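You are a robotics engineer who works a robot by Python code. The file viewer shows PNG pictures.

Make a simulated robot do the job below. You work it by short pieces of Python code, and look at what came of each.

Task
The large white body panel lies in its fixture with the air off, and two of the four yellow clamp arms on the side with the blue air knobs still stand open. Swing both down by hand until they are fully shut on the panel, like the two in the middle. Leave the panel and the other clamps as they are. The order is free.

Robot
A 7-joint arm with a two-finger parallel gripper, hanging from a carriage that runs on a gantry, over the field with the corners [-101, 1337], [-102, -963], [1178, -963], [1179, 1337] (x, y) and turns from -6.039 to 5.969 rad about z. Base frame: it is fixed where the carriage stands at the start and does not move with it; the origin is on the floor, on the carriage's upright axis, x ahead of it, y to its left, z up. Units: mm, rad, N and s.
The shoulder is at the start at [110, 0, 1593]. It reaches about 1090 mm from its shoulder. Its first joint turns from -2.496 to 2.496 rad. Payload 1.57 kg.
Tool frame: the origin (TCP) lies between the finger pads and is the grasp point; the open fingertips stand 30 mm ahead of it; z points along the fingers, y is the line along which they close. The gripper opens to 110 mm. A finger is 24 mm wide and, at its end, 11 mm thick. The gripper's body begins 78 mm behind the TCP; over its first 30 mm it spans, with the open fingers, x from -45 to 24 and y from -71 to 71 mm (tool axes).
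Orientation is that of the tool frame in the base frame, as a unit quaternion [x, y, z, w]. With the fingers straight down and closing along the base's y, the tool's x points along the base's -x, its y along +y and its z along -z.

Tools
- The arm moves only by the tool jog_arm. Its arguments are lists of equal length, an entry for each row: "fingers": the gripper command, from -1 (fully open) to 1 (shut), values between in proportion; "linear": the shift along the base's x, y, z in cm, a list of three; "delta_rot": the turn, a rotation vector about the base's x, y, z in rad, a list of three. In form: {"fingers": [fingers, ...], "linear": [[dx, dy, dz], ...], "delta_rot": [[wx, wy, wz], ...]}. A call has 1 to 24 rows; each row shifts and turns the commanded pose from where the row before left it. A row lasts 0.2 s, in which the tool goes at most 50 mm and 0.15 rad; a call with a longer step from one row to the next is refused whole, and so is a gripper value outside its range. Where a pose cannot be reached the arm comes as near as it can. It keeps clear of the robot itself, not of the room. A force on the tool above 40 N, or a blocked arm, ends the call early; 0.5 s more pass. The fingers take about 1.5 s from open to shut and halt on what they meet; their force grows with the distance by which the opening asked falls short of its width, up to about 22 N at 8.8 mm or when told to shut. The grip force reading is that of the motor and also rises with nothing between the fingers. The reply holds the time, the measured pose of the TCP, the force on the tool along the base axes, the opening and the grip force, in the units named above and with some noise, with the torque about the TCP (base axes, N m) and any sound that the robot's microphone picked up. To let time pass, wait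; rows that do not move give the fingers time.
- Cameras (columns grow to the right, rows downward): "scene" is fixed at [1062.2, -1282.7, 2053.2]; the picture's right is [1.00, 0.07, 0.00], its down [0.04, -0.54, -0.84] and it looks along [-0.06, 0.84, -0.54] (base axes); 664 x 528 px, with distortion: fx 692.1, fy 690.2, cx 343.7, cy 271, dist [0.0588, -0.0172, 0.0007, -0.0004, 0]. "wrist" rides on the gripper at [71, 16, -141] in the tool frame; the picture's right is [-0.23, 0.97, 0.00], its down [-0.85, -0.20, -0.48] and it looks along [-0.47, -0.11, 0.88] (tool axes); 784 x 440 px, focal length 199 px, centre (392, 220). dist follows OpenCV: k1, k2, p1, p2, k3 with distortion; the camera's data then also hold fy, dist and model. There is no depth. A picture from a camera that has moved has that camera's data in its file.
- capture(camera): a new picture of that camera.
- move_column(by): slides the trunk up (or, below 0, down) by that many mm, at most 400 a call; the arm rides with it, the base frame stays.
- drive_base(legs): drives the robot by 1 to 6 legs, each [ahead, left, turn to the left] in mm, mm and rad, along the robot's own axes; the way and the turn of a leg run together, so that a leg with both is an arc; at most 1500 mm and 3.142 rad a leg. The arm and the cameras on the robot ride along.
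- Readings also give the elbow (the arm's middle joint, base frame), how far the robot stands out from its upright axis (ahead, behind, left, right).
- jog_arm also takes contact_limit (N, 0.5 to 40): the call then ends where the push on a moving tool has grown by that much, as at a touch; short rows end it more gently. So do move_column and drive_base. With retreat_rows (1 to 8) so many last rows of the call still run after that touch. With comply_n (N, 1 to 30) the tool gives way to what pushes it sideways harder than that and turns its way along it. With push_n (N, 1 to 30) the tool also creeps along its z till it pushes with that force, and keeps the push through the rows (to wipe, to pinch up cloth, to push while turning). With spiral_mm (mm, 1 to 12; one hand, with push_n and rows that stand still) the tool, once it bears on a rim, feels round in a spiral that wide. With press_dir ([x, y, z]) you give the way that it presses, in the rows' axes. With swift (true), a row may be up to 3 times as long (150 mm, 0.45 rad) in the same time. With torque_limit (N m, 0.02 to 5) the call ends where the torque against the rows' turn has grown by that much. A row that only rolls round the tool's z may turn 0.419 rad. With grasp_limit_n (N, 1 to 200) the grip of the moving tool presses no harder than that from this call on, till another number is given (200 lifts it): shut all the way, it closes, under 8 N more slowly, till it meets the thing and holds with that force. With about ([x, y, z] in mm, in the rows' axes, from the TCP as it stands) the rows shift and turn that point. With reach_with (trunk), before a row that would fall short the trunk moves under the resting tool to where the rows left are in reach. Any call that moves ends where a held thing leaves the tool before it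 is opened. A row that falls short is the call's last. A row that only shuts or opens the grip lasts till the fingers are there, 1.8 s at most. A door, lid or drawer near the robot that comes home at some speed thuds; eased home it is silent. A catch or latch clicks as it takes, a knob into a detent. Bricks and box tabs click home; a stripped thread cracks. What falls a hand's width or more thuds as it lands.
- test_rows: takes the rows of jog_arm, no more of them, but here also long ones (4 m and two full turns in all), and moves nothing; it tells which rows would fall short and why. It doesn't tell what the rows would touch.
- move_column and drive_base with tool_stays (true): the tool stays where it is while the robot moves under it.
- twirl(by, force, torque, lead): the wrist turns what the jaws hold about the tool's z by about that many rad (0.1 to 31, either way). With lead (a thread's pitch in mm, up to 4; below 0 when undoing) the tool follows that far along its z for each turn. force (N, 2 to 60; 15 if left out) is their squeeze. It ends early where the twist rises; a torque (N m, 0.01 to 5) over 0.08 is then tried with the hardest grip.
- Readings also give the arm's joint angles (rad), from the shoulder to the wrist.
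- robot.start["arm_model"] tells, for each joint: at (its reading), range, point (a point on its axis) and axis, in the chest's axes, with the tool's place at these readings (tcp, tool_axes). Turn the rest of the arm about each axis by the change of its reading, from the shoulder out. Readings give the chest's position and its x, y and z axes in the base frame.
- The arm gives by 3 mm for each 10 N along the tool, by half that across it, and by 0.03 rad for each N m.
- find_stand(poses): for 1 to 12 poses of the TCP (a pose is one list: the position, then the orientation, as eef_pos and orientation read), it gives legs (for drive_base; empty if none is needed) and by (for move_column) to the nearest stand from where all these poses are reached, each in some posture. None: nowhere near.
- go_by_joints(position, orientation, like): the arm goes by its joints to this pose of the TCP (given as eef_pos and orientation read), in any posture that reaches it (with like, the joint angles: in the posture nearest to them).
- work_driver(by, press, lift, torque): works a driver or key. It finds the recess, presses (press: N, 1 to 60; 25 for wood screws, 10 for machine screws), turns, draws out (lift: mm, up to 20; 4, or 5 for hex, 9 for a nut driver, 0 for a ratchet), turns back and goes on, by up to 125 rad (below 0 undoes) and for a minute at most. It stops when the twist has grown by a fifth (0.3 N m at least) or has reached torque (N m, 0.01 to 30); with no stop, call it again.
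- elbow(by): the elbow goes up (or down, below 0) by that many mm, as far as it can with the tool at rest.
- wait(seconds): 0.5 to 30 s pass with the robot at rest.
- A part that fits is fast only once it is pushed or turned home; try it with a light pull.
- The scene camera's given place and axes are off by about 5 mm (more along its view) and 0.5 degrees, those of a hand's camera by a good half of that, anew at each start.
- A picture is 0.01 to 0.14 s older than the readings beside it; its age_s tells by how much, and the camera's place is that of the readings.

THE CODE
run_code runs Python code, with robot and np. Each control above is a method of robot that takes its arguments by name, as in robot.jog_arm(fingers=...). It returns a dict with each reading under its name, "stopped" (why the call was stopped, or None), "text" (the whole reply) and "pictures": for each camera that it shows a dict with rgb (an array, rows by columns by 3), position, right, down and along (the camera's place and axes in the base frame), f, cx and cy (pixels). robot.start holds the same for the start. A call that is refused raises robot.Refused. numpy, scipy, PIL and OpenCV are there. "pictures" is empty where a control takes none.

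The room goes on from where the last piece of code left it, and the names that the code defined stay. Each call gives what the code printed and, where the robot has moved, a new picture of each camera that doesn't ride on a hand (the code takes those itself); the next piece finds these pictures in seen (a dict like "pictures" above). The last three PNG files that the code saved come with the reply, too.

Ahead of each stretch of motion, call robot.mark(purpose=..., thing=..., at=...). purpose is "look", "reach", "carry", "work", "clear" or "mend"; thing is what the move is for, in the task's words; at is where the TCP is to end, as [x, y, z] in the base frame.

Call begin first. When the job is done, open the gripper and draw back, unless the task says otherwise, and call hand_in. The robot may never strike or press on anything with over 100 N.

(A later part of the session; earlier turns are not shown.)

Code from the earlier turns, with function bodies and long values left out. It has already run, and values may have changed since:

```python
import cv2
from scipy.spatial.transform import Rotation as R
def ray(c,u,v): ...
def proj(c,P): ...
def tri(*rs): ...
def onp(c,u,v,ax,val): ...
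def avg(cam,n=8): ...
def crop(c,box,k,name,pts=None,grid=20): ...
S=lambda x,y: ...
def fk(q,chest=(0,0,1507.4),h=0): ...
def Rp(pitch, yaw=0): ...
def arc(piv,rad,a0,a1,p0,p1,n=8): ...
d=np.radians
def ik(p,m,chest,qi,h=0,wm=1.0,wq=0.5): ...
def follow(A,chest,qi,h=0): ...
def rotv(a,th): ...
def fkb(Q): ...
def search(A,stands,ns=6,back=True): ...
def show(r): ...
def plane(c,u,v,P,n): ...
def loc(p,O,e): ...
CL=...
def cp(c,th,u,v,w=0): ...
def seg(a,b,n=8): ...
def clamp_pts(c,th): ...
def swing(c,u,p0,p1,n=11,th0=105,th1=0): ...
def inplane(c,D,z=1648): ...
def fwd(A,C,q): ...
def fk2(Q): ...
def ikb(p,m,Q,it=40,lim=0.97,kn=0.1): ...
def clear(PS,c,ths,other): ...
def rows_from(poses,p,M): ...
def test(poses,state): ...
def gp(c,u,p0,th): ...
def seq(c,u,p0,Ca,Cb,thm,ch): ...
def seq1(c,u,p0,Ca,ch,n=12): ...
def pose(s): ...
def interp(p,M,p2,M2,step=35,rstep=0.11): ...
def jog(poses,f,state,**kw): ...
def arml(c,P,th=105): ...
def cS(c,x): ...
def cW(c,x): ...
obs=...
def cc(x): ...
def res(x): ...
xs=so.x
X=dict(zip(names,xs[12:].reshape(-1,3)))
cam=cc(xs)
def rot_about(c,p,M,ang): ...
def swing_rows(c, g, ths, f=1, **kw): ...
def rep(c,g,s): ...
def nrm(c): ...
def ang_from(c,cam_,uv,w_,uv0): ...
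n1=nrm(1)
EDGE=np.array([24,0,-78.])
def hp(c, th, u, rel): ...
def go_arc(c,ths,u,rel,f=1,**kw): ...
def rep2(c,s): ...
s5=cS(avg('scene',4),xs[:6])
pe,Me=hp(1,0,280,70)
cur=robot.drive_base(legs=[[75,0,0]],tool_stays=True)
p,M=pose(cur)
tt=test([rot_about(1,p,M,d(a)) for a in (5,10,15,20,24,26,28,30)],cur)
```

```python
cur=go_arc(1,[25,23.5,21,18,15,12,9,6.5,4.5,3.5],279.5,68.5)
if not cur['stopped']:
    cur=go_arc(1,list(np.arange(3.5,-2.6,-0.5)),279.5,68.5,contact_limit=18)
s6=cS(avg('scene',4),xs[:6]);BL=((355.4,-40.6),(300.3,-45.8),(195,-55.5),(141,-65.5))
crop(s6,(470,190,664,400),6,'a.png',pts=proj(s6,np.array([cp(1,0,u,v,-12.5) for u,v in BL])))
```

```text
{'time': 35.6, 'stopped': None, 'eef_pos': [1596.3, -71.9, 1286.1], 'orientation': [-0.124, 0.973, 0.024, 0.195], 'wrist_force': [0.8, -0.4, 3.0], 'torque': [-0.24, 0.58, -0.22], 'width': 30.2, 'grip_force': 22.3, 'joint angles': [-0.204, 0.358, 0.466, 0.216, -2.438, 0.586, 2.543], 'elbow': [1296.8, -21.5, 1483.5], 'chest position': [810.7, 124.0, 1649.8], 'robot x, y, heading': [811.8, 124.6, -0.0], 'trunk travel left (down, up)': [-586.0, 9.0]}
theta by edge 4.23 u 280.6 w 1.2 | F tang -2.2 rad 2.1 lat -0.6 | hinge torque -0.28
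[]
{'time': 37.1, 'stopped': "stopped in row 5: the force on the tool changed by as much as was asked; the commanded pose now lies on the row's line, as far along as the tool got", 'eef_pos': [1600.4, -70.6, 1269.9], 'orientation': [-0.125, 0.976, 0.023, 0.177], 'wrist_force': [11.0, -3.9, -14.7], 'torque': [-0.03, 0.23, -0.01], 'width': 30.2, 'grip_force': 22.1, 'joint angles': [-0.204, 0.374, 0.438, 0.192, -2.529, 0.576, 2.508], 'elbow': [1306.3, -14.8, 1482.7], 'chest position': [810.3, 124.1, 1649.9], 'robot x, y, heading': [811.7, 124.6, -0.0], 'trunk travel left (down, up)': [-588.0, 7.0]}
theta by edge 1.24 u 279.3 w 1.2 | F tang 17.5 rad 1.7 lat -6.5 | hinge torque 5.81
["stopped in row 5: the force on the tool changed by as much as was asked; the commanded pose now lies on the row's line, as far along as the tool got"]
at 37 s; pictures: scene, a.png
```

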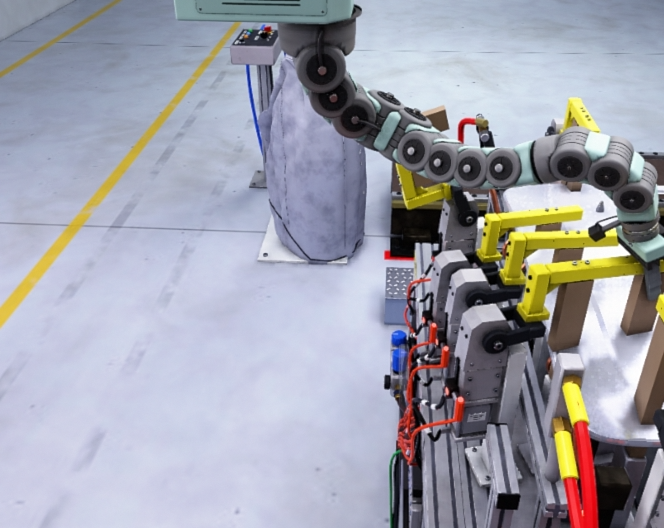

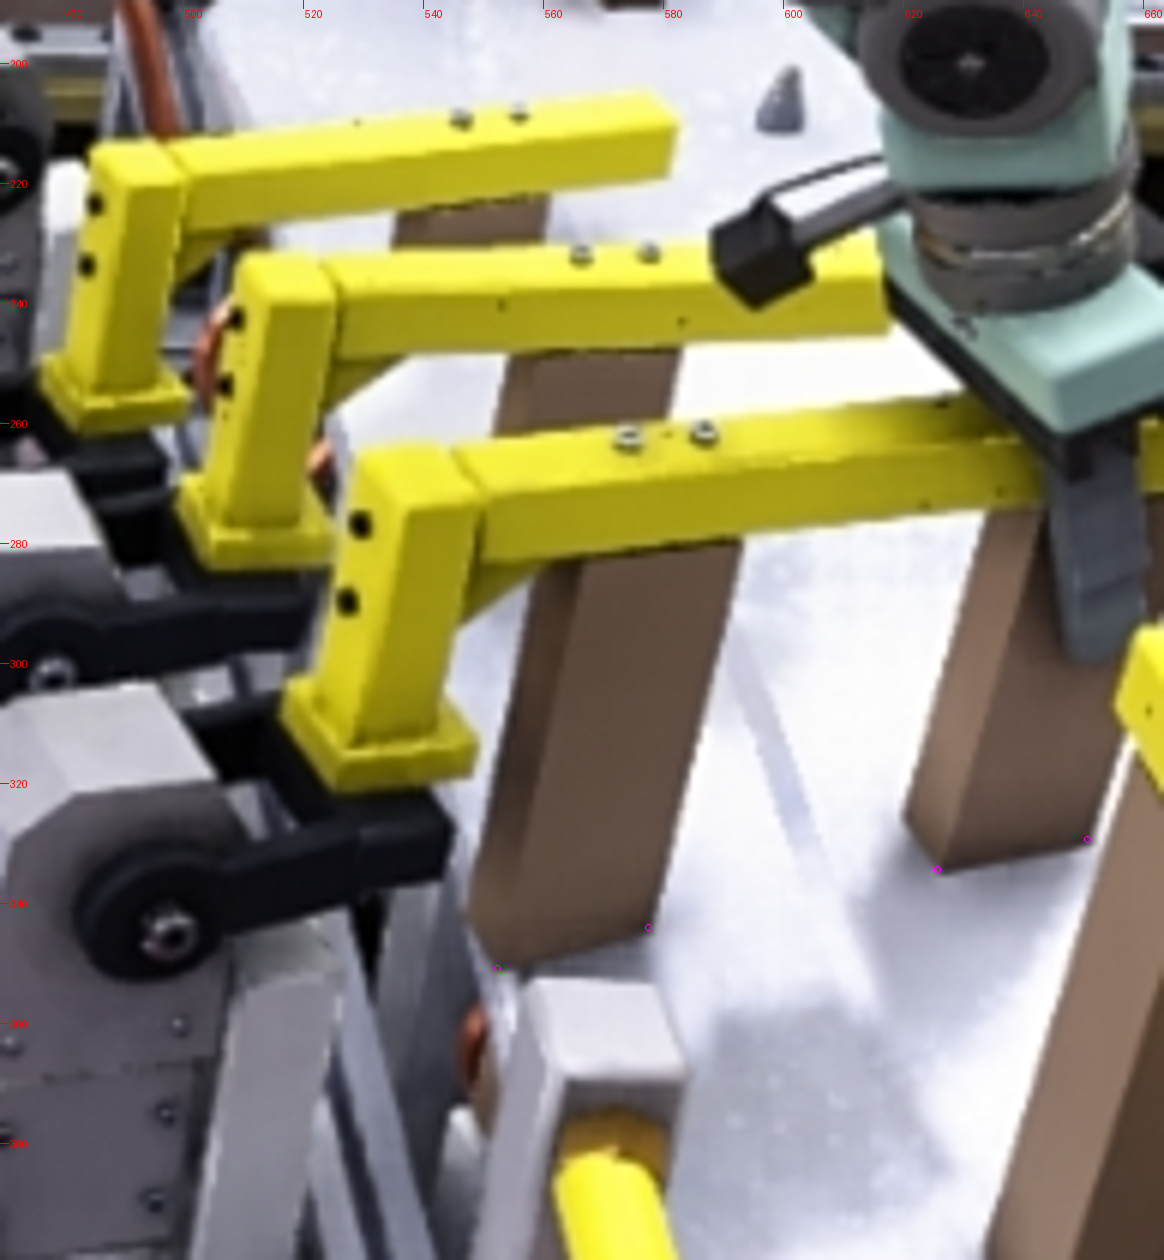

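```python
cur=go_arc(1,[1.2,0.7,0.2,-0.3,-0.8,-0.8,-0.8],279.5,68.5)
s7=cS(avg('scene',4),xs[:6])
crop(s7,(470,190,664,400),6,'a.png',pts=proj(s7,np.array([cp(1,0,u,v,-12.5) for u,v in BL])))
def shift(a,b,box):
    A=cv2.cvtColor(a['rgb'],cv2.COLOR_RGB2GRAY).astype(np.float32)[box[1]:box[3],box[0]:box[2]];B=cv2.cvtColor(b['rgb'],cv2.COLOR_RGB2GRAY).astype(np.float32)[box[1]:box[3],box[0]:box[2]]
    return cv2.findTransformECC(A,B,np.eye(2,3,dtype=np.float32),cv2.MOTION_TRANSLATION)[1][:,2].round(2)
print('block shift px',shift(s6,s7,(614,318,650,342)),shift(s6,s7,(566,256,596,270)))
```

```text
{'time': 38.4, 'stopped': None, 'eef_pos': [1600.3, -70.7, 1269.7], 'orientation': [-0.125, 0.977, 0.023, 0.174], 'wrist_force': [-11.2, 2.1, 13.9], 'torque': [-0.12, -0.4, -0.11], 'width': 29.7, 'grip_force': 21.6, 'joint angles': [-0.208, 0.375, 0.436, 0.19, -2.541, 0.576, 2.503], 'elbow': [1308.3, -12.9, 1486.5], 'chest position': [810.3, 124.2, 1650.1], 'robot x, y, heading': [811.5, 124.7, -0.0], 'trunk travel left (down, up)': [-588.0, 7.0]}
theta by edge 1.26 u 279.6 w 1.0 | F tang -17.1 rad -2.7 lat 4.8 | hinge torque -5.72
['mean force: [-11.04, 2.26, 12.97]']
block shift px [-0.05 -0.03] [-0.03 -0.05]
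at 38 s; pictures: scene, a.png
```

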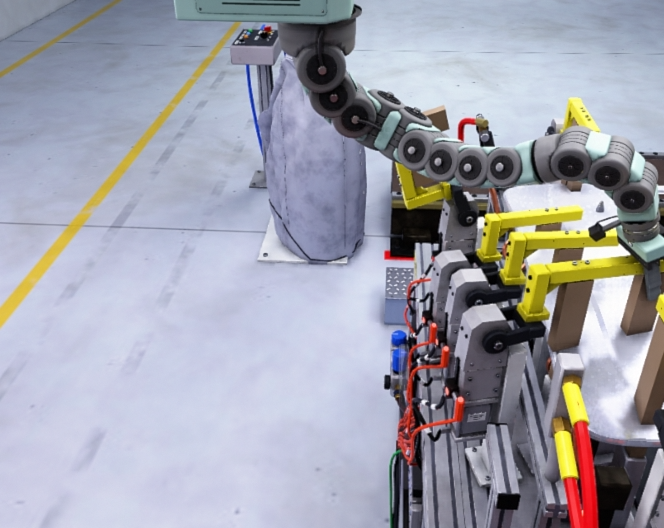

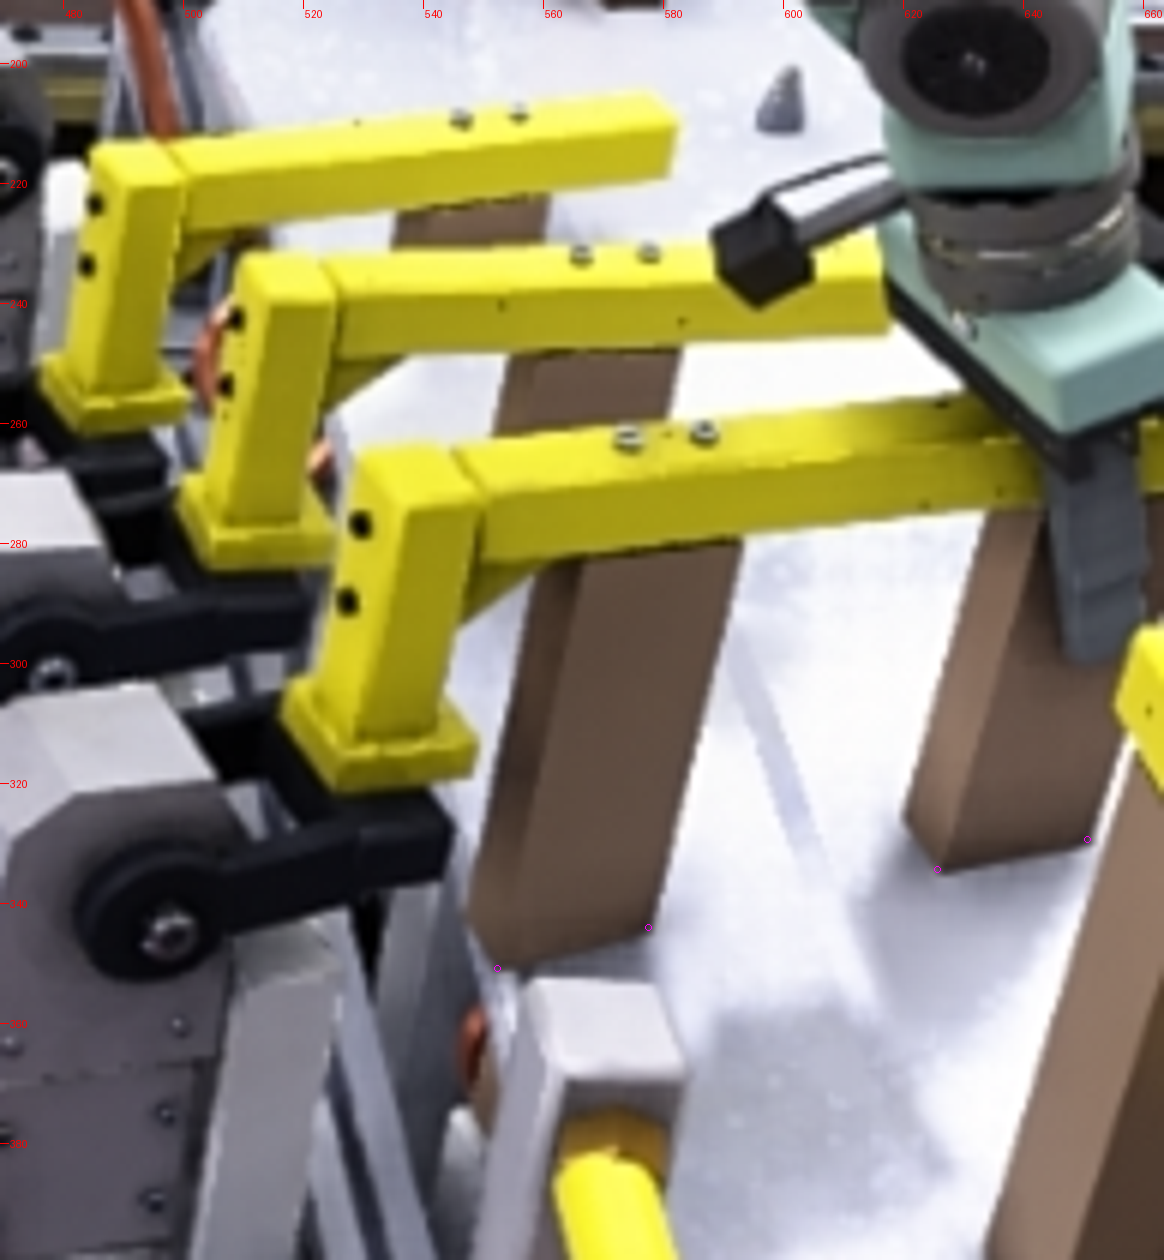

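```python
print(arml(1,plane(s7,587,261.5,CL[1]['piv'],n1),0),arml(1,plane(s7,574.3,262.5,CL[1]['piv'],n1),0))
cur=go_arc(1,list(np.arange(0,-2.6,-0.25)),279.5,68.5,contact_limit=10)
s8=cS(avg('scene',4),xs[:6])
print('block shift px',shift(s6,s8,(614,318,650,342)),shift(s6,s8,(566,256,596,270)))
w8=cW(avg('wrist',3),xs[6:12]);crop(w8,(0,0,784,440),2,'b.png',grid=40)
```

```text
[183.  141.7   0. ] [156.6 142.7   0. ]
{'time': 39.7, 'stopped': "stopped in row 4: the force on the tool changed by as much as was asked; the commanded pose now lies on the row's line, as far along as the tool got", 'eef_pos': [1601.9, -69.3, 1265.4], 'orientation': [-0.125, 0.978, 0.022, 0.166], 'wrist_force': [0.6, -0.3, -3.1], 'torque': [-0.27, -0.33, -0.06], 'width': 29.9, 'grip_force': 21.8, 'joint angles': [-0.206, 0.382, 0.426, 0.182, -2.576, 0.574, 2.491], 'elbow': [1314.6, -9.7, 1488.0], 'chest position': [810.4, 124.2, 1649.8], 'robot x, y, heading': [811.8, 124.6, -0.0], 'trunk travel left (down, up)': [-588.0, 7.0]}
theta by edge 0.53 u 280.8 w 2.0 | F tang 3.0 rad -1.0 lat -0.4 | hinge torque 0.80
["stopped in row 4: the force on the tool changed by as much as was asked; the commanded pose now lies on the row's line, as far along as the tool got"]
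block shift px [-0.04 -0.45] [-0.21  0.11]
at 40 s; pictures: scene, b.png
```

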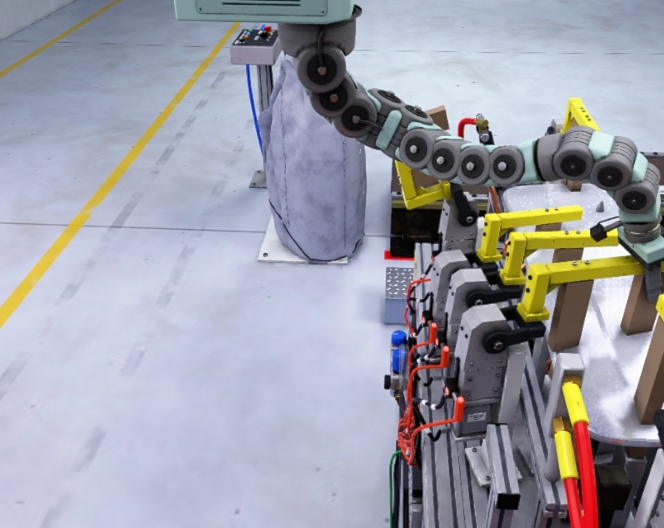

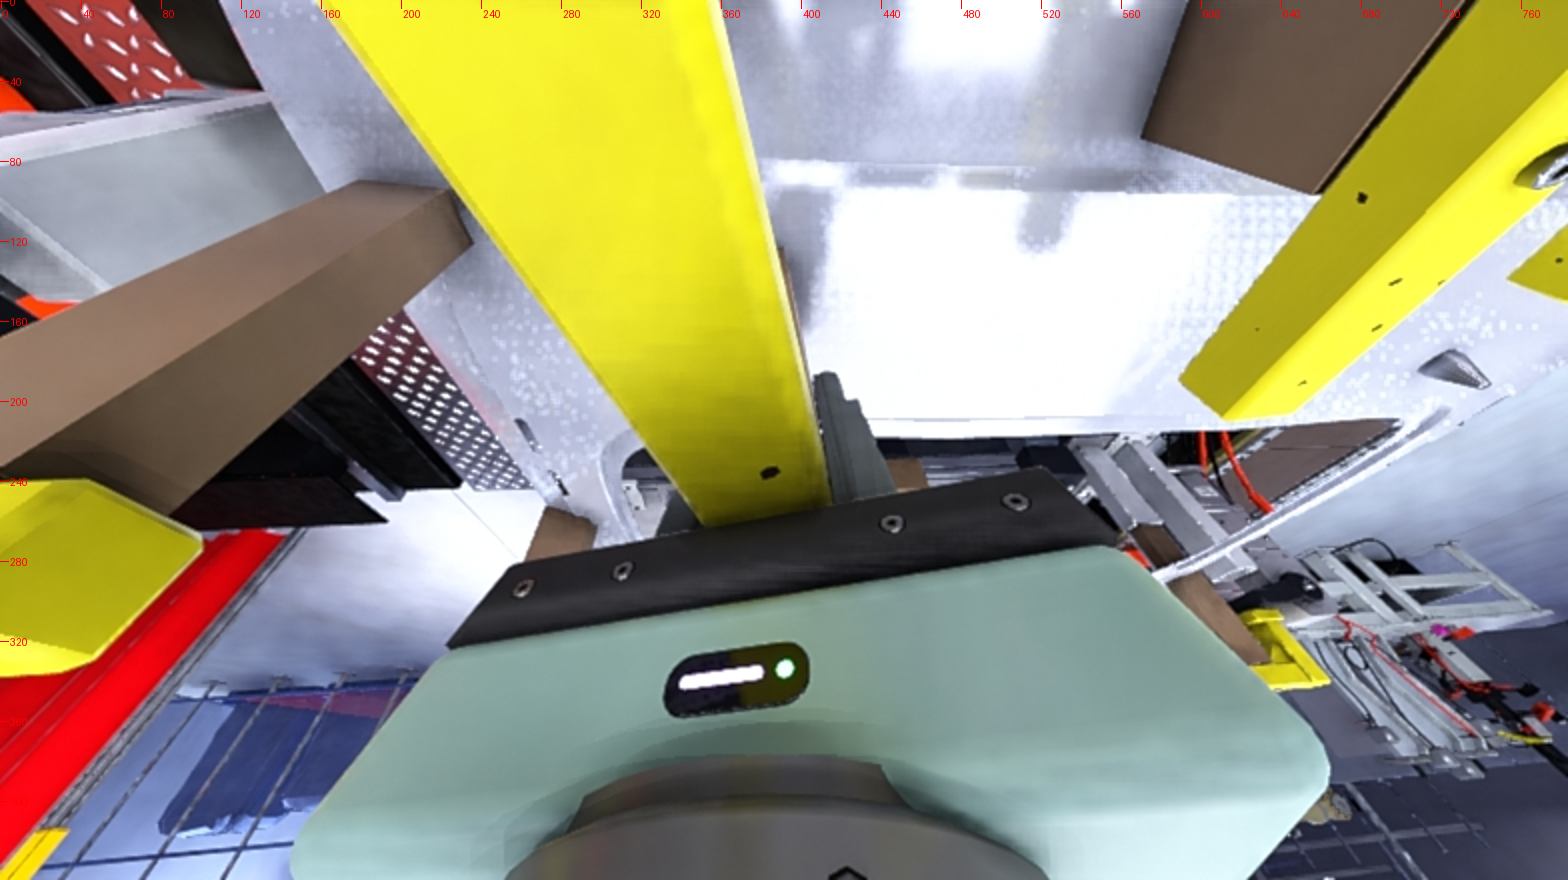

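```python
print('gun',tri(ray(cam['s'],485,123),ray(cam['w2'],747.5,54)))
print('far end clamp tip',tri(ray(cam['s'],593,134),ray(cam['w2'],582,113)))
print('c3 tip',tri(ray(cam['s'],581,211),ray(cam['w2'],532,94)))
ch=np.array(cur['chest position']);p,M=pose(cur)
lift=(p-125*M[:,2],M)
def back(preL,Mpre):
    return [lift,(np.array([1400,-125,1440.]),Rp(d(35),d(14.5))),(np.array([1200,-175,1440.]),Rp(d(0),d(14.5))),(preL,Mpre)]
U4=245
for rel in (70,66):
  G4,M4=hp(4,105,U4,rel);pre4=G4-160*M4[:,2];print(rel,G4.round(),pre4.round())
  for y in (680,720,760):
    row=[]
    for x in (730,770,810,850):
        o=np.array([x,y,ch[2]])-ch
        sq=back(pre4-o,M4)+[(lambda a:(a[0]-o,a[1]))(hp(4,t,U4,rel)) for t in np.linspace(105,-3,12)]
        t_=test(sq,cur);row.append('ok' if 'every' in t_ else t_[22:55])
    print(y,row)
```

```text
gun (array([1371.7,  804.8, 1264.3]), [0.4, 0.4])
far end clamp tip (array([1634.3,  578.4, 1322.3]), [0.2, 0.2])
c3 tip (array([1570.4,  335.3, 1208.3]), [1.3, 1.3])
70 [1134.  410. 1405.] [1007.  378. 1313.]
680 ['16 (row 16: joint 5 at its end (1', '4 (row 4: joint 6 at its end (1 i', '4, 12, 13 (row 4: joint 6 at its ', '4, 5, 6, 7, 8, 9, 10, 11, 12, 13,']
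720 ['16 (row 16: joint 5 at its end (1', '4 (row 4: joint 6 at its end (1 i', '4 (row 4: joint 6 at its end (1 i', '4, 5, 6, 7, 8, 9, 10, 11, 12, 13,']
760 ['4, 16 (row 4: joint 6 at its end ', '4, 5 (row 4: joint 6 at its end (', '4, 5 (row 4: joint 6 at its end (', '4, 5 (row 4: joint 6 at its end (']
66 [1130.  409. 1408.] [1009.  379. 1308.]
680 ['ok', '4 (row 4: joint 6 at its end (1 i', '4 (row 4: joint 6 at its end (1 i', '4, 5, 12, 13, 14 (row 4: joint 6 ']
720 ['4, 16 (row 4: joint 6 at its end ', '4 (row 4: joint 6 at its end (1 i', '4 (row 4: joint 6 at its end (1 i', '4, 5, 6, 7, 8, 9, 10, 11, 12, 13,']
760 ['4, 16 (row 4: joint 6 at its end ', '4, 5 (row 4: joint 6 at its end (', '4, 5 (row 4: joint 6 at its end (', '4, 5 (row 4: joint 6 at its end (']
at 40 s; pictures: scene
```

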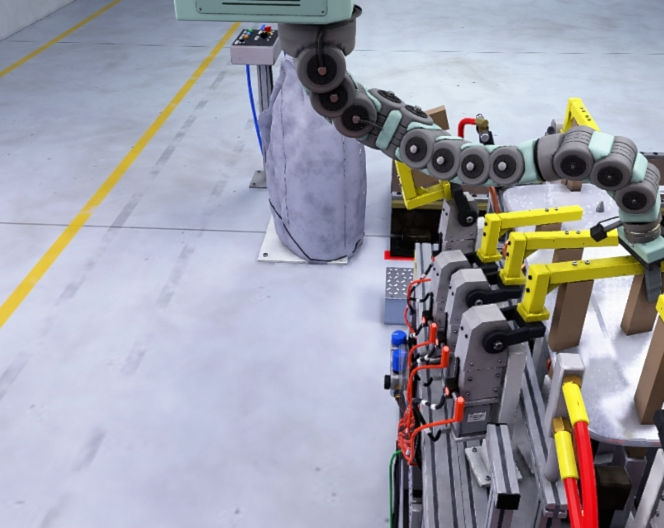

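```python
for a,b in (((589.5,130.5),(582.5,116.5)),((587,139.5),(580,108))):
    P_,e_=tri(ray(cam['s'],*a),ray(cam['w2'],*b));print(P_,e_,arml(4,P_,0))
U4=240;REL=68
for t in (10,5,0):
    a,b=hp(4,t,U4,REL);print(t,[arml(4,a+b@np.array(v_),0) for v_ in ((-45,71,-78),(-45,71,-108),(-12,45,30))])
G4,M4=hp(4,105,U4,REL)
e4=np.array([np.cos(CL[4]['yaw']),np.sin(CL[4]['yaw']),0])
pre4=G4-150*e4+[0,0,-25];Mp4=Rp(d(-15),CL[4]['yaw']);print(G4.round(),pre4.round())
print('tips at pre',[arml(4,pre4+Mp4@np.array(v_)) for v_ in ((12,0,30),(-12,0,30),(90,16,-125))])
for y in (670,700,730,760):
    row=[]
    for x in (735,760,785,810):
        o=np.array([x,y,ch[2]])-ch
        sq=back(pre4-o,Mp4)+[(lambda a:(a[0]-o,a[1]))(hp(4,t,U4,REL)) for t in np.linspace(105,-4,12)]
        t_=test(sq,cur);row.append('ok' if 'every' in t_ else t_[22:50])
    print(y,row)
```

```text
[1620.2  569.7 1336.2] [0.7, 0.7] [352.2 193.5  37.6]
[1619.6  561.9 1306. ] [6.4, 6.4] [349.7 163.3  30.2]
10 [array([268.8, 226. ,  71. ]), array([252.9, 251.4,  71. ]), array([298.1, 116.9,  45. ])]
5 [array([287.5, 201.7,  71. ]), array([273.9, 228.4,  71. ]), array([307.1,  90.5,  45. ])]
0 [array([304. , 175.8,  71. ]), array([292.7, 203.7,  71. ]), array([313.8,  63.3,  45. ])]
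[1133.  409. 1402.] [ 988.  373. 1377.]
tips at pre [array([294.1, 208. ,   0. ]), array([318.1, 208. ,  -0. ]), array([216.1, 363. ,  16. ])]
670 ['ok', 'ok', '12, 13 (row 12: joint 3, 7 a', '12, 13 (row 12: joint 3, 7 a']
700 ['16 (row 16: joint 5 at its e', 'ok', 'ok', 'ok']
730 ['16 (row 16: joint 5 at its e', 'ok', 'ok', '4 (row 4: joint 6 at its end']
760 ['16 (row 16: joint 5 at its e', 'ok', 'ok', '4 (row 4: joint 6 at its end']
at 40 s; pictures: scene
```

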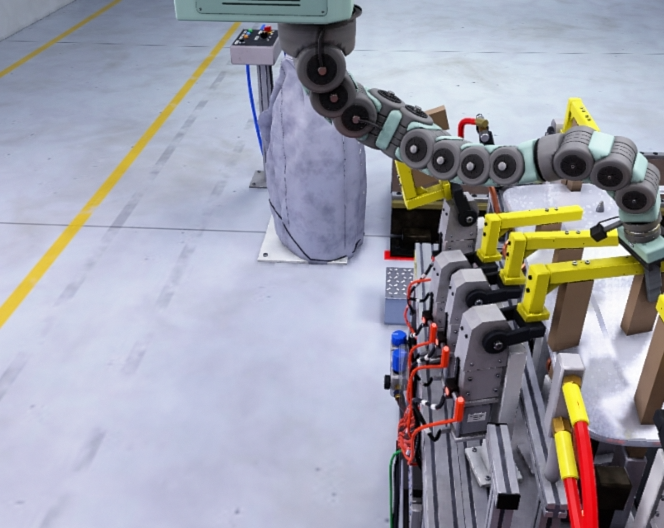

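```python
C4=np.array([780,720,ch[2]]);o=C4-ch
robot.mark(purpose='clear',thing='near yellow clamp arm',at=[float(x) for x in pre4-o])
cur=robot.jog_arm(fingers=[-0.3],linear=[[0,0,0]],delta_rot=[[0,0,0]]);show(cur)
p,M=pose(cur);lift=(p-125*M[:,2],M)
way=back(pre4-o,Mp4);ps_=[];a=(p,M)
for b in way:
    ps_+=interp(*a,*b,step=42,rstep=0.125);a=b
print(len(ps_),test(ps_,cur))
if cur['width']>55: cur=jog(ps_,-0.3,cur)
s9=cS(avg('scene',6),xs[:6]);crop(s9,(470,190,664,400),6,'a.png',pts=proj(s9,np.array([cp(1,0,u,v,-12.5) for u,v in BL])))
print(shift(s6,s9,(614,318,650,342)),shift(s6,s9,(566,256,596,270)))
```

```text
{'time': 41.5, 'stopped': None, 'eef_pos': [1601.9, -69.3, 1265.4], 'orientation': [-0.125, 0.978, 0.022, 0.166], 'wrist_force': [-0.4, 0.2, -0.9], 'torque': [0.01, -0.01, 0.0], 'width': 71.1, 'grip_force': 0.0, 'joint angles': [-0.206, 0.384, 0.426, 0.18, -2.578, 0.574, 2.491], 'elbow': [1314.6, -9.7, 1488.0], 'chest position': [810.3, 124.2, 1650.0], 'robot x, y, heading': [811.6, 124.7, -0.0], 'trunk travel left (down, up)': [-588.0, 7.0]}
18 every row is in reach
{'time': 45.7, 'stopped': None, 'eef_pos': [1017.9, -223.7, 1379.0], 'orientation': [-0.075, 0.609, 0.095, 0.784], 'wrist_force': [0.0, -0.5, 0.3], 'torque': [-0.01, -0.01, -0.01], 'width': 71.1, 'grip_force': 0.1, 'joint angles': [1.705, 0.098, 0.305, 0.337, -0.649, 0.674, 1.82], 'elbow': [751.0, -72.1, 1268.2], 'chest position': [810.4, 124.1, 1649.7], 'robot x, y, heading': [811.6, 124.7, -0.0], 'trunk travel left (down, up)': [-588.0, 7.0]}
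[-0.29 -0.68] [ 0.11 -0.16]
at 46 s; pictures: scene, a.png
```

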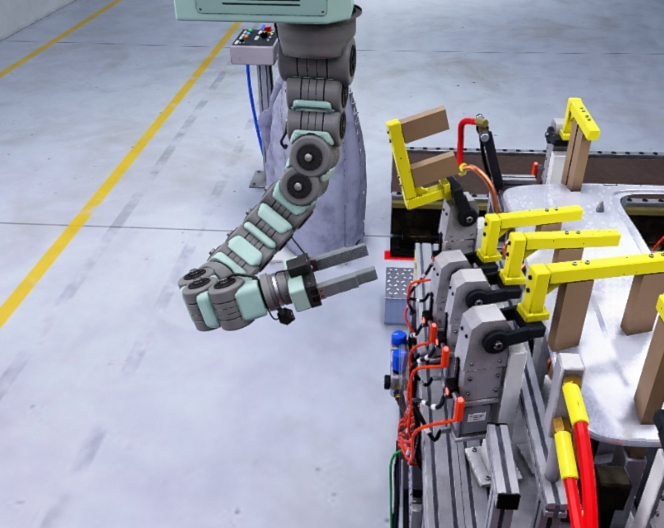

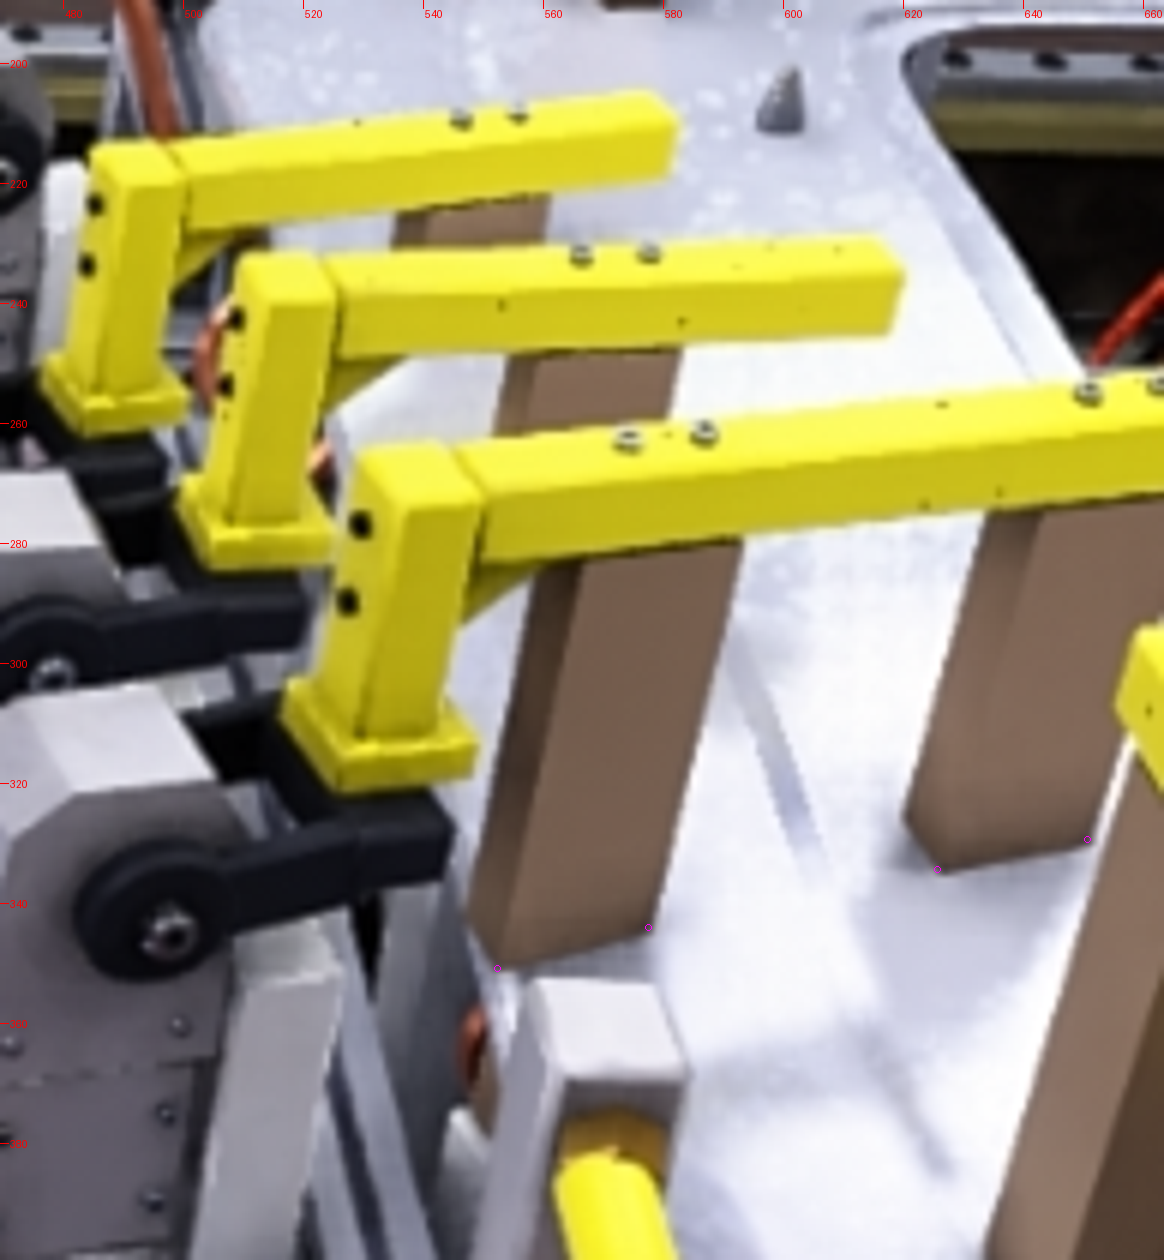

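```python
robot.mark(purpose='reach',thing='far open yellow clamp arm',at=[float(x) for x in G4])
ch=np.array(cur['chest position'])
cur=robot.drive_base(legs=[[float(780-ch[0]),float(720-ch[1]),0]]);show(cur)
w10=cW(avg('wrist',6),xs[6:12]);s10=cS(avg('scene',4),xs[:6])
pts=np.array([cp(4,d(105),u,152.7,0) for u in (141.8,167.5,273.2,299.4)]+[cp(4,d(105),u,150,w_) for u in (100,320) for w_ in (-15,15)])
crop(w10,(250,0,550,280),4,'a.png',pts=proj(w10,pts));print(proj(w10,pts).round(1))
print(test([hp(4,t,U4,REL) for t in np.linspace(105,-4,12)],cur))
```

```text
{'time': 49.1, 'stopped': None, 'eef_pos': [985.7, 373.2, 1378.1], 'orientation': [-0.075, 0.61, 0.096, 0.783], 'wrist_force': [0.3, -0.3, 0.1], 'torque': [0.02, 0.0, -0.02], 'width': 71.1, 'grip_force': 0.0, 'joint angles': [1.705, 0.098, 0.305, 0.337, -0.651, 0.675, 1.82], 'elbow': [723.5, 520.1, 1265.7], 'chest position': [777.1, 718.2, 1650.0], 'robot x, y, heading': [777.5, 721.3, 0.0], 'trunk travel left (down, up)': [-588.0, 7.0]}
[[ 345.9  -16.6]
 [ 355.9   25.8]
 [ 385.8  152.5]
 [ 391.3  175.7]
 [ 307.5  -89.4]
 [ 347.4 -105.1]
 [ 383.1  194.2]
 [ 407.4  188.9]]
every row is in reach
at 49 s; pictures: scene, a.png
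```

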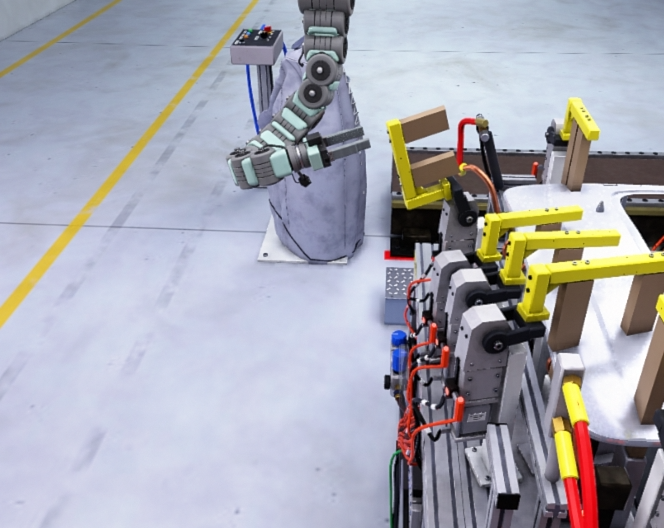

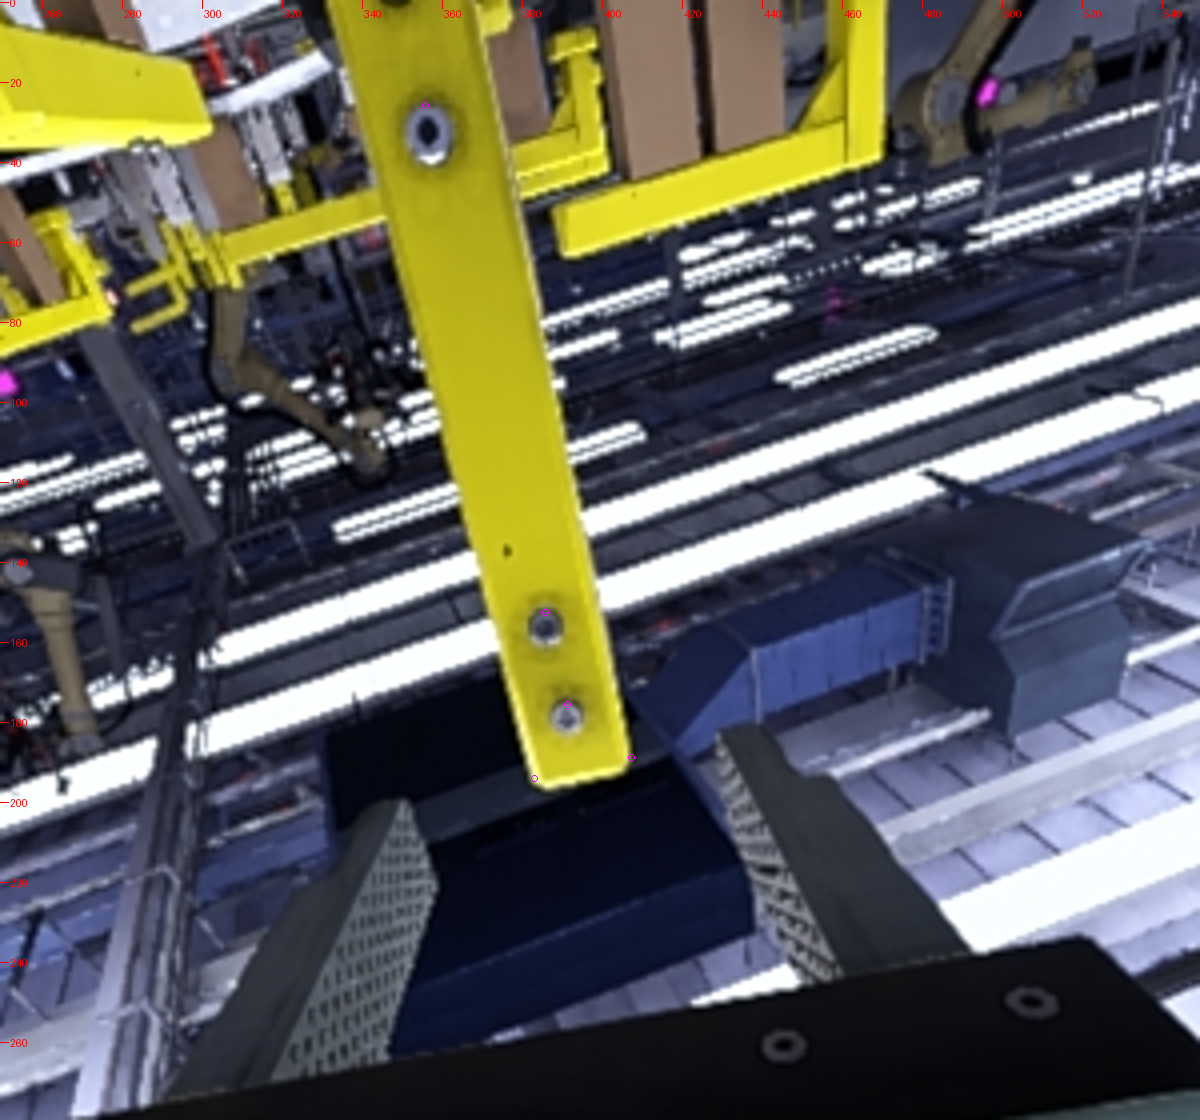

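```python
for n,b in (('4b1',(391.2,178.5)),('4b2',(385.5,156)),('4b3',(356.3,32.5))):
    P_,e_=tri(ray(cam['s'],*obs[n]['s']),ray(w10,*b));print(n,P_,e_,arml(4,P_),arml(4,X[n]))
    P_,e_=tri(ray(cam['w2'],*obs[n]['w2']),ray(w10,*b));print(n,P_,e_,arml(4,P_))
P_,e_=tri(ray(cam['s'],589.5,130.5),ray(w10,390,63.5));print(P_,e_,arml(4,P_,0))
```

```text
4b1 [1069.   392.2 1394.2] [1.2, 1.2] [301.3 152.8  -1.3] [299.4 152.6   0.8]
4b1 [1066.4  391.8 1392.8] [1.1, 1.1] [300.6 155.7  -1. ]
4b2 [1075.6  393.5 1369.5] [1.0, 1.0] [275.7 152.7  -1.6] [273.2 152.5   0.9]
4b2 [1072.7  393.  1367.6] [1.5, 1.5] [274.6 156.1  -1.4]
4b3 [1101.3  400.1 1268. ] [1.1, 1.1] [170.8 153.4  -1.4] [167.5 153.3   0.6]
4b3 [1100.4  400.3 1266.8] [2.2, 2.2] [169.9 154.5  -1. ]
[1620.   570.1 1337.6] [2.2, 2.2] [352.1 194.9  38.1]
at 49 s; pictures: none, as the robot has not moved
```

```python
CL[4]['piv']=CL[4]['piv']+np.array([-0.5,0,2.0])-1.2*nrm(4)
G4,M4=hp(4,105.7,U4,REL)
robot.mark(purpose='reach',thing='far open yellow clamp arm',at=[float(x) for x in G4])
p,M=pose(cur);rv=R.from_matrix(M4@M.T).as_rotvec()
ps_=[(p+(G4-p)*t,R.from_rotvec(rv*t).as_matrix()@M) for t in (0.16,0.35,0.54,0.72,0.86,0.95,1)]
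cur=jog(ps_,[-0.3]*7,cur);rep2(4,cur)
if not cur['stopped']:
    cur=robot.jog_arm(fingers=[1],linear=[[0,0,0]],delta_rot=[[0,0,0]]);show(cur);rep2(4,cur)
    print(test([hp(4,t,U4,REL) for t in np.linspace(100,-4,16)],cur))
```

```text
{'time': 51.0, 'stopped': None, 'eef_pos': [1132.0, 406.9, 1403.0], 'orientation': [-0.053, 0.438, 0.109, 0.891], 'wrist_force': [-0.1, 0.0, 0.2], 'torque': [-0.04, -0.02, 0.01], 'width': 71.1, 'grip_force': 0.0, 'joint angles': [1.491, 0.023, 0.082, 0.377, -0.74, 0.565, 1.681], 'elbow': [862.0, 562.3, 1199.3], 'chest position': [778.0, 718.2, 1650.5], 'robot x, y, heading': [777.5, 721.6, 0.0], 'trunk travel left (down, up)': [-588.0, 7.0]}
theta by edge 105.20 u 239.4 w -1.0 | F tang 0.1 rad 0.2 lat 0.0 | hinge torque -0.00
{'time': 52.2, 'stopped': None, 'eef_pos': [1130.8, 408.6, 1402.6], 'orientation': [-0.055, 0.438, 0.113, 0.89], 'wrist_force': [-2.0, 5.2, 1.5], 'torque': [0.02, 0.03, 0.23], 'width': 30.2, 'grip_force': 22.2, 'joint angles': [1.489, 0.023, 0.084, 0.377, -0.738, 0.567, 1.686], 'elbow': [862.9, 557.9, 1201.1], 'chest position': [777.9, 718.6, 1650.5], 'robot x, y, heading': [777.5, 721.7, 0.0], 'trunk travel left (down, up)': [-588.0, 7.0]}
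theta by edge 105.40 u 239.8 w 0.5 | F tang 0.6 rad 1.5 lat 5.5 | hinge torque 0.09
every row is in reach
at 52 s; pictures: scene
```

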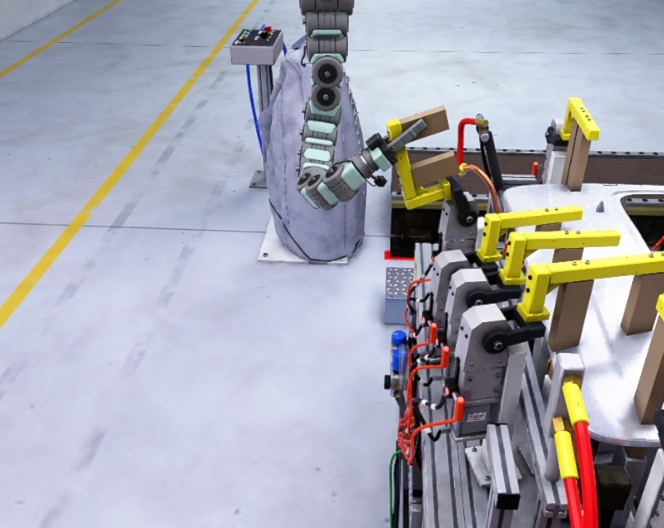

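```python
robot.mark(purpose='work',thing='far open yellow clamp arm',at=[float(x) for x in hp(4,0,U4,REL)[0]])
ths=[105.2,104.2,102.5,100.3]+list(np.linspace(97.6,43,20))+[41]
ps=[hp(4,t,U4,REL) for t in ths];L,W=rows_from(ps[1:],*ps[0]);L[0]=list(np.array(L[0])+0.15*nrm(4))
cur=robot.jog_arm(fingers=[1]*len(L),linear=[[float(x) for x in l] for l in L],delta_rot=[[float(x) for x in l] for l in W]);show(cur);rep2(4,cur)
p,M=pose(cur);print(test([rot_about(4,p,M,d(a)) for a in (5,10,15,20,25,30,35,40,43,45)],cur))
s11=cS(avg('scene',4),xs[:6]);crop(s11,(440,60,640,260),6,'a.png')
```

```text
{'time': 56.7, 'stopped': 'stopped in row 21: the force on the tool passed its limit at 41 N (the readings are from after the stop); the commanded pose is now the measured one', 'eef_pos': [1371.0, 472.9, 1433.9], 'orientation': [-0.102, 0.788, 0.078, 0.603], 'wrist_force': [4.4, 5.4, -4.8], 'torque': [0.14, -0.08, -0.38], 'width': 30.0, 'grip_force': 21.9, 'joint angles': [0.845, 0.127, 0.559, 0.543, -1.168, 0.312, 2.663], 'elbow': [926.6, 431.2, 1408.1], 'chest position': [777.5, 719.3, 1649.5], 'robot x, y, heading': [774.3, 718.1, 0.004], 'trunk travel left (down, up)': [-588.0, 7.0]}
theta by edge 57.24 u 244.0 w 4.0 | F tang 5.7 rad -4.7 lat 4.2 | hinge torque 1.92
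every row is in reach
at 57 s; hardest force stop 41 N; pictures: scene, a.png
```

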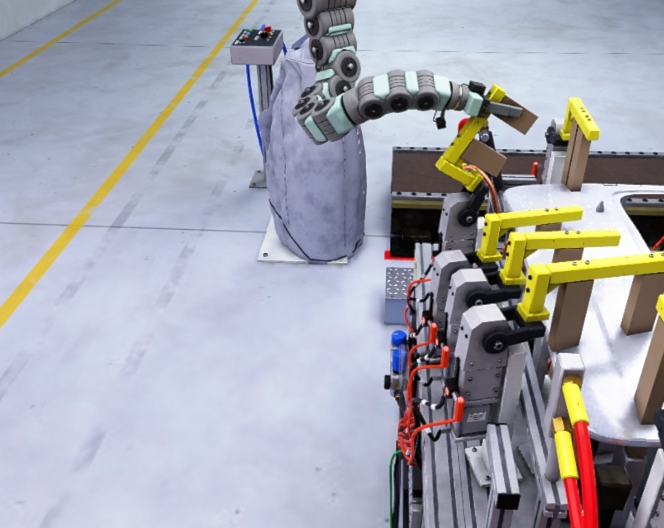

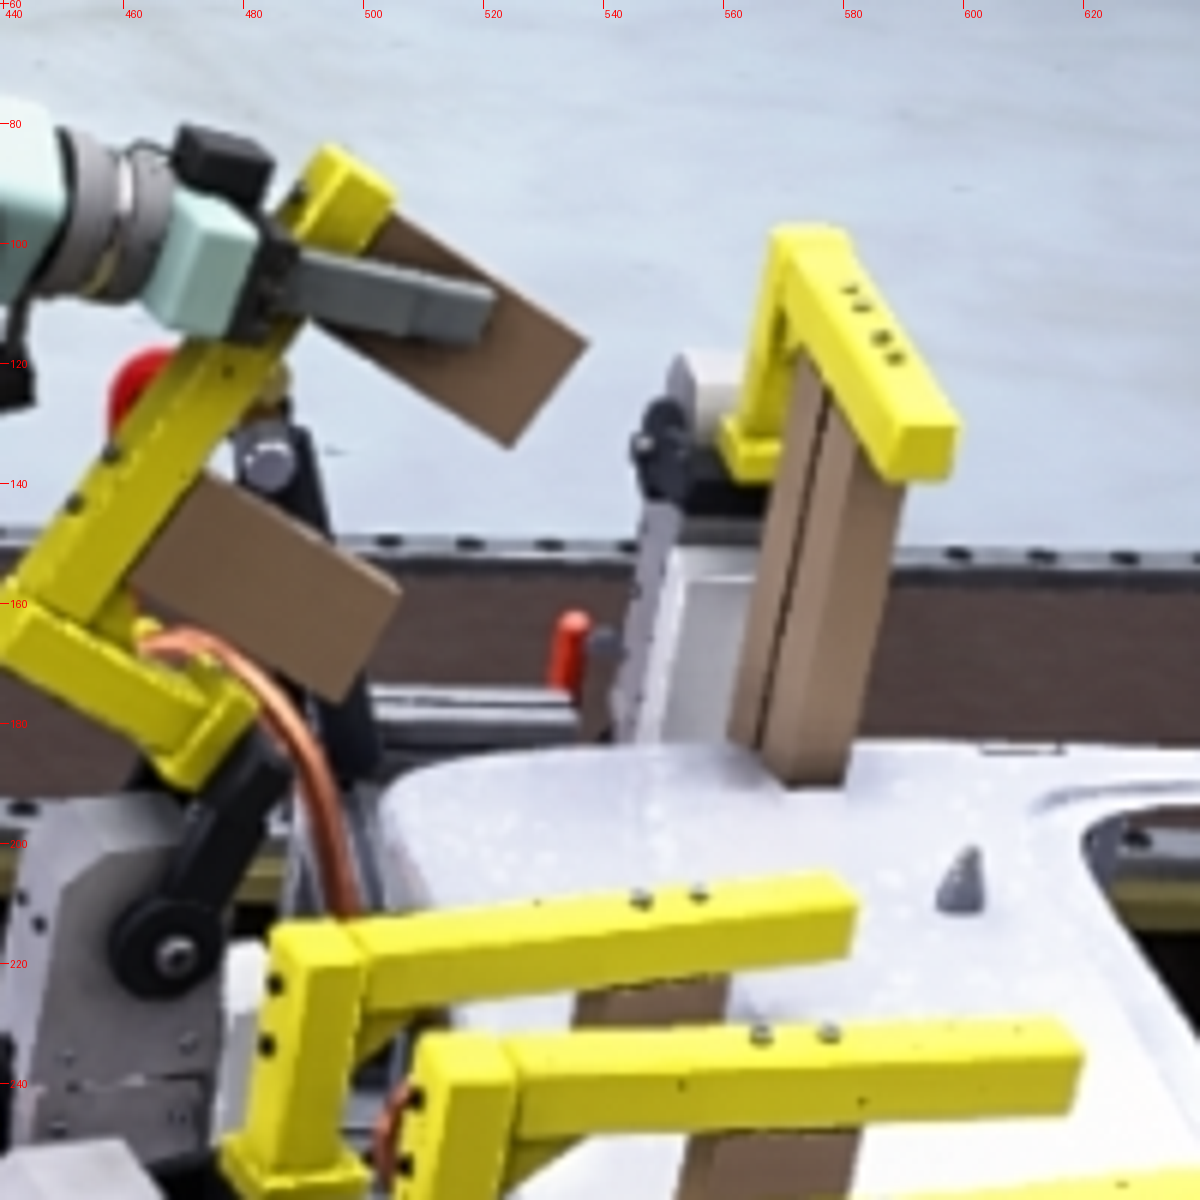

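```python
hs=np.array([(463,166.5),(470,165),(478,169),(484,176),(490,187),(494,198),(497,211)],float)
hs=np.concatenate([np.linspace(a,b,10) for a,b in zip(hs[:-1],hs[1:])])
for b in ((588,73),(580,79),(570,80),(558,72),(552,60)):
    c_=[tri(ray(cam['s'],*a),ray(cam['w1'],*b)) for a in hs];k=int(np.argmin([x[1][0] for x in c_]));print(b,hs[k].round(),c_[k],arml(4,c_[k][0],0))
print(ang_from(4,s11,(537.7,116.7),-12.5,arml(4,X['4k1'])[:2]),ang_from(4,s11,(524.5,134),-12.5,arml(4,X['4k2'])[:2]))
w11=cW(avg('wrist',3),xs[6:12]);crop(w11,(0,0,784,440),2,'a.png',grid=40);crop(s11,(430,140,520,235),12,'b.png',grid=10)
crop(w10,(0,0,784,440),2,'c.png',grid=40)
```

```text
(588, 73) [471. 165.] (array([1334.9,  746. , 1146.8]), [0.0, 0.0]) [118.5   2.1 278.8]
(580, 79) [471. 165.] (array([1329.3,  704.2, 1165.6]), [0.1, 0.1]) [102.9  20.9 239.6]
(570, 80) [481. 173.] (array([1359.3,  677.3, 1154.3]), [0.6, 0.6]) [125.5   9.6 206.2]
(558, 72) [493. 196.] (array([1397.2,  641.8, 1096.2]), [0.5, 0.5]) [153.7 -48.5 162.6]
(552, 60) [497. 211.] (array([1415.2,  628.2, 1038.2]), [10.8, 10.8]) [ 167.9 -106.5  145.1]
(np.float64(56.93), np.float64(312.8), np.float64(311.3)) (np.float64(57.17), np.float64(259.5), np.float64(257.3))
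at 57 s; pictures: a.png, b.png, c.png
```

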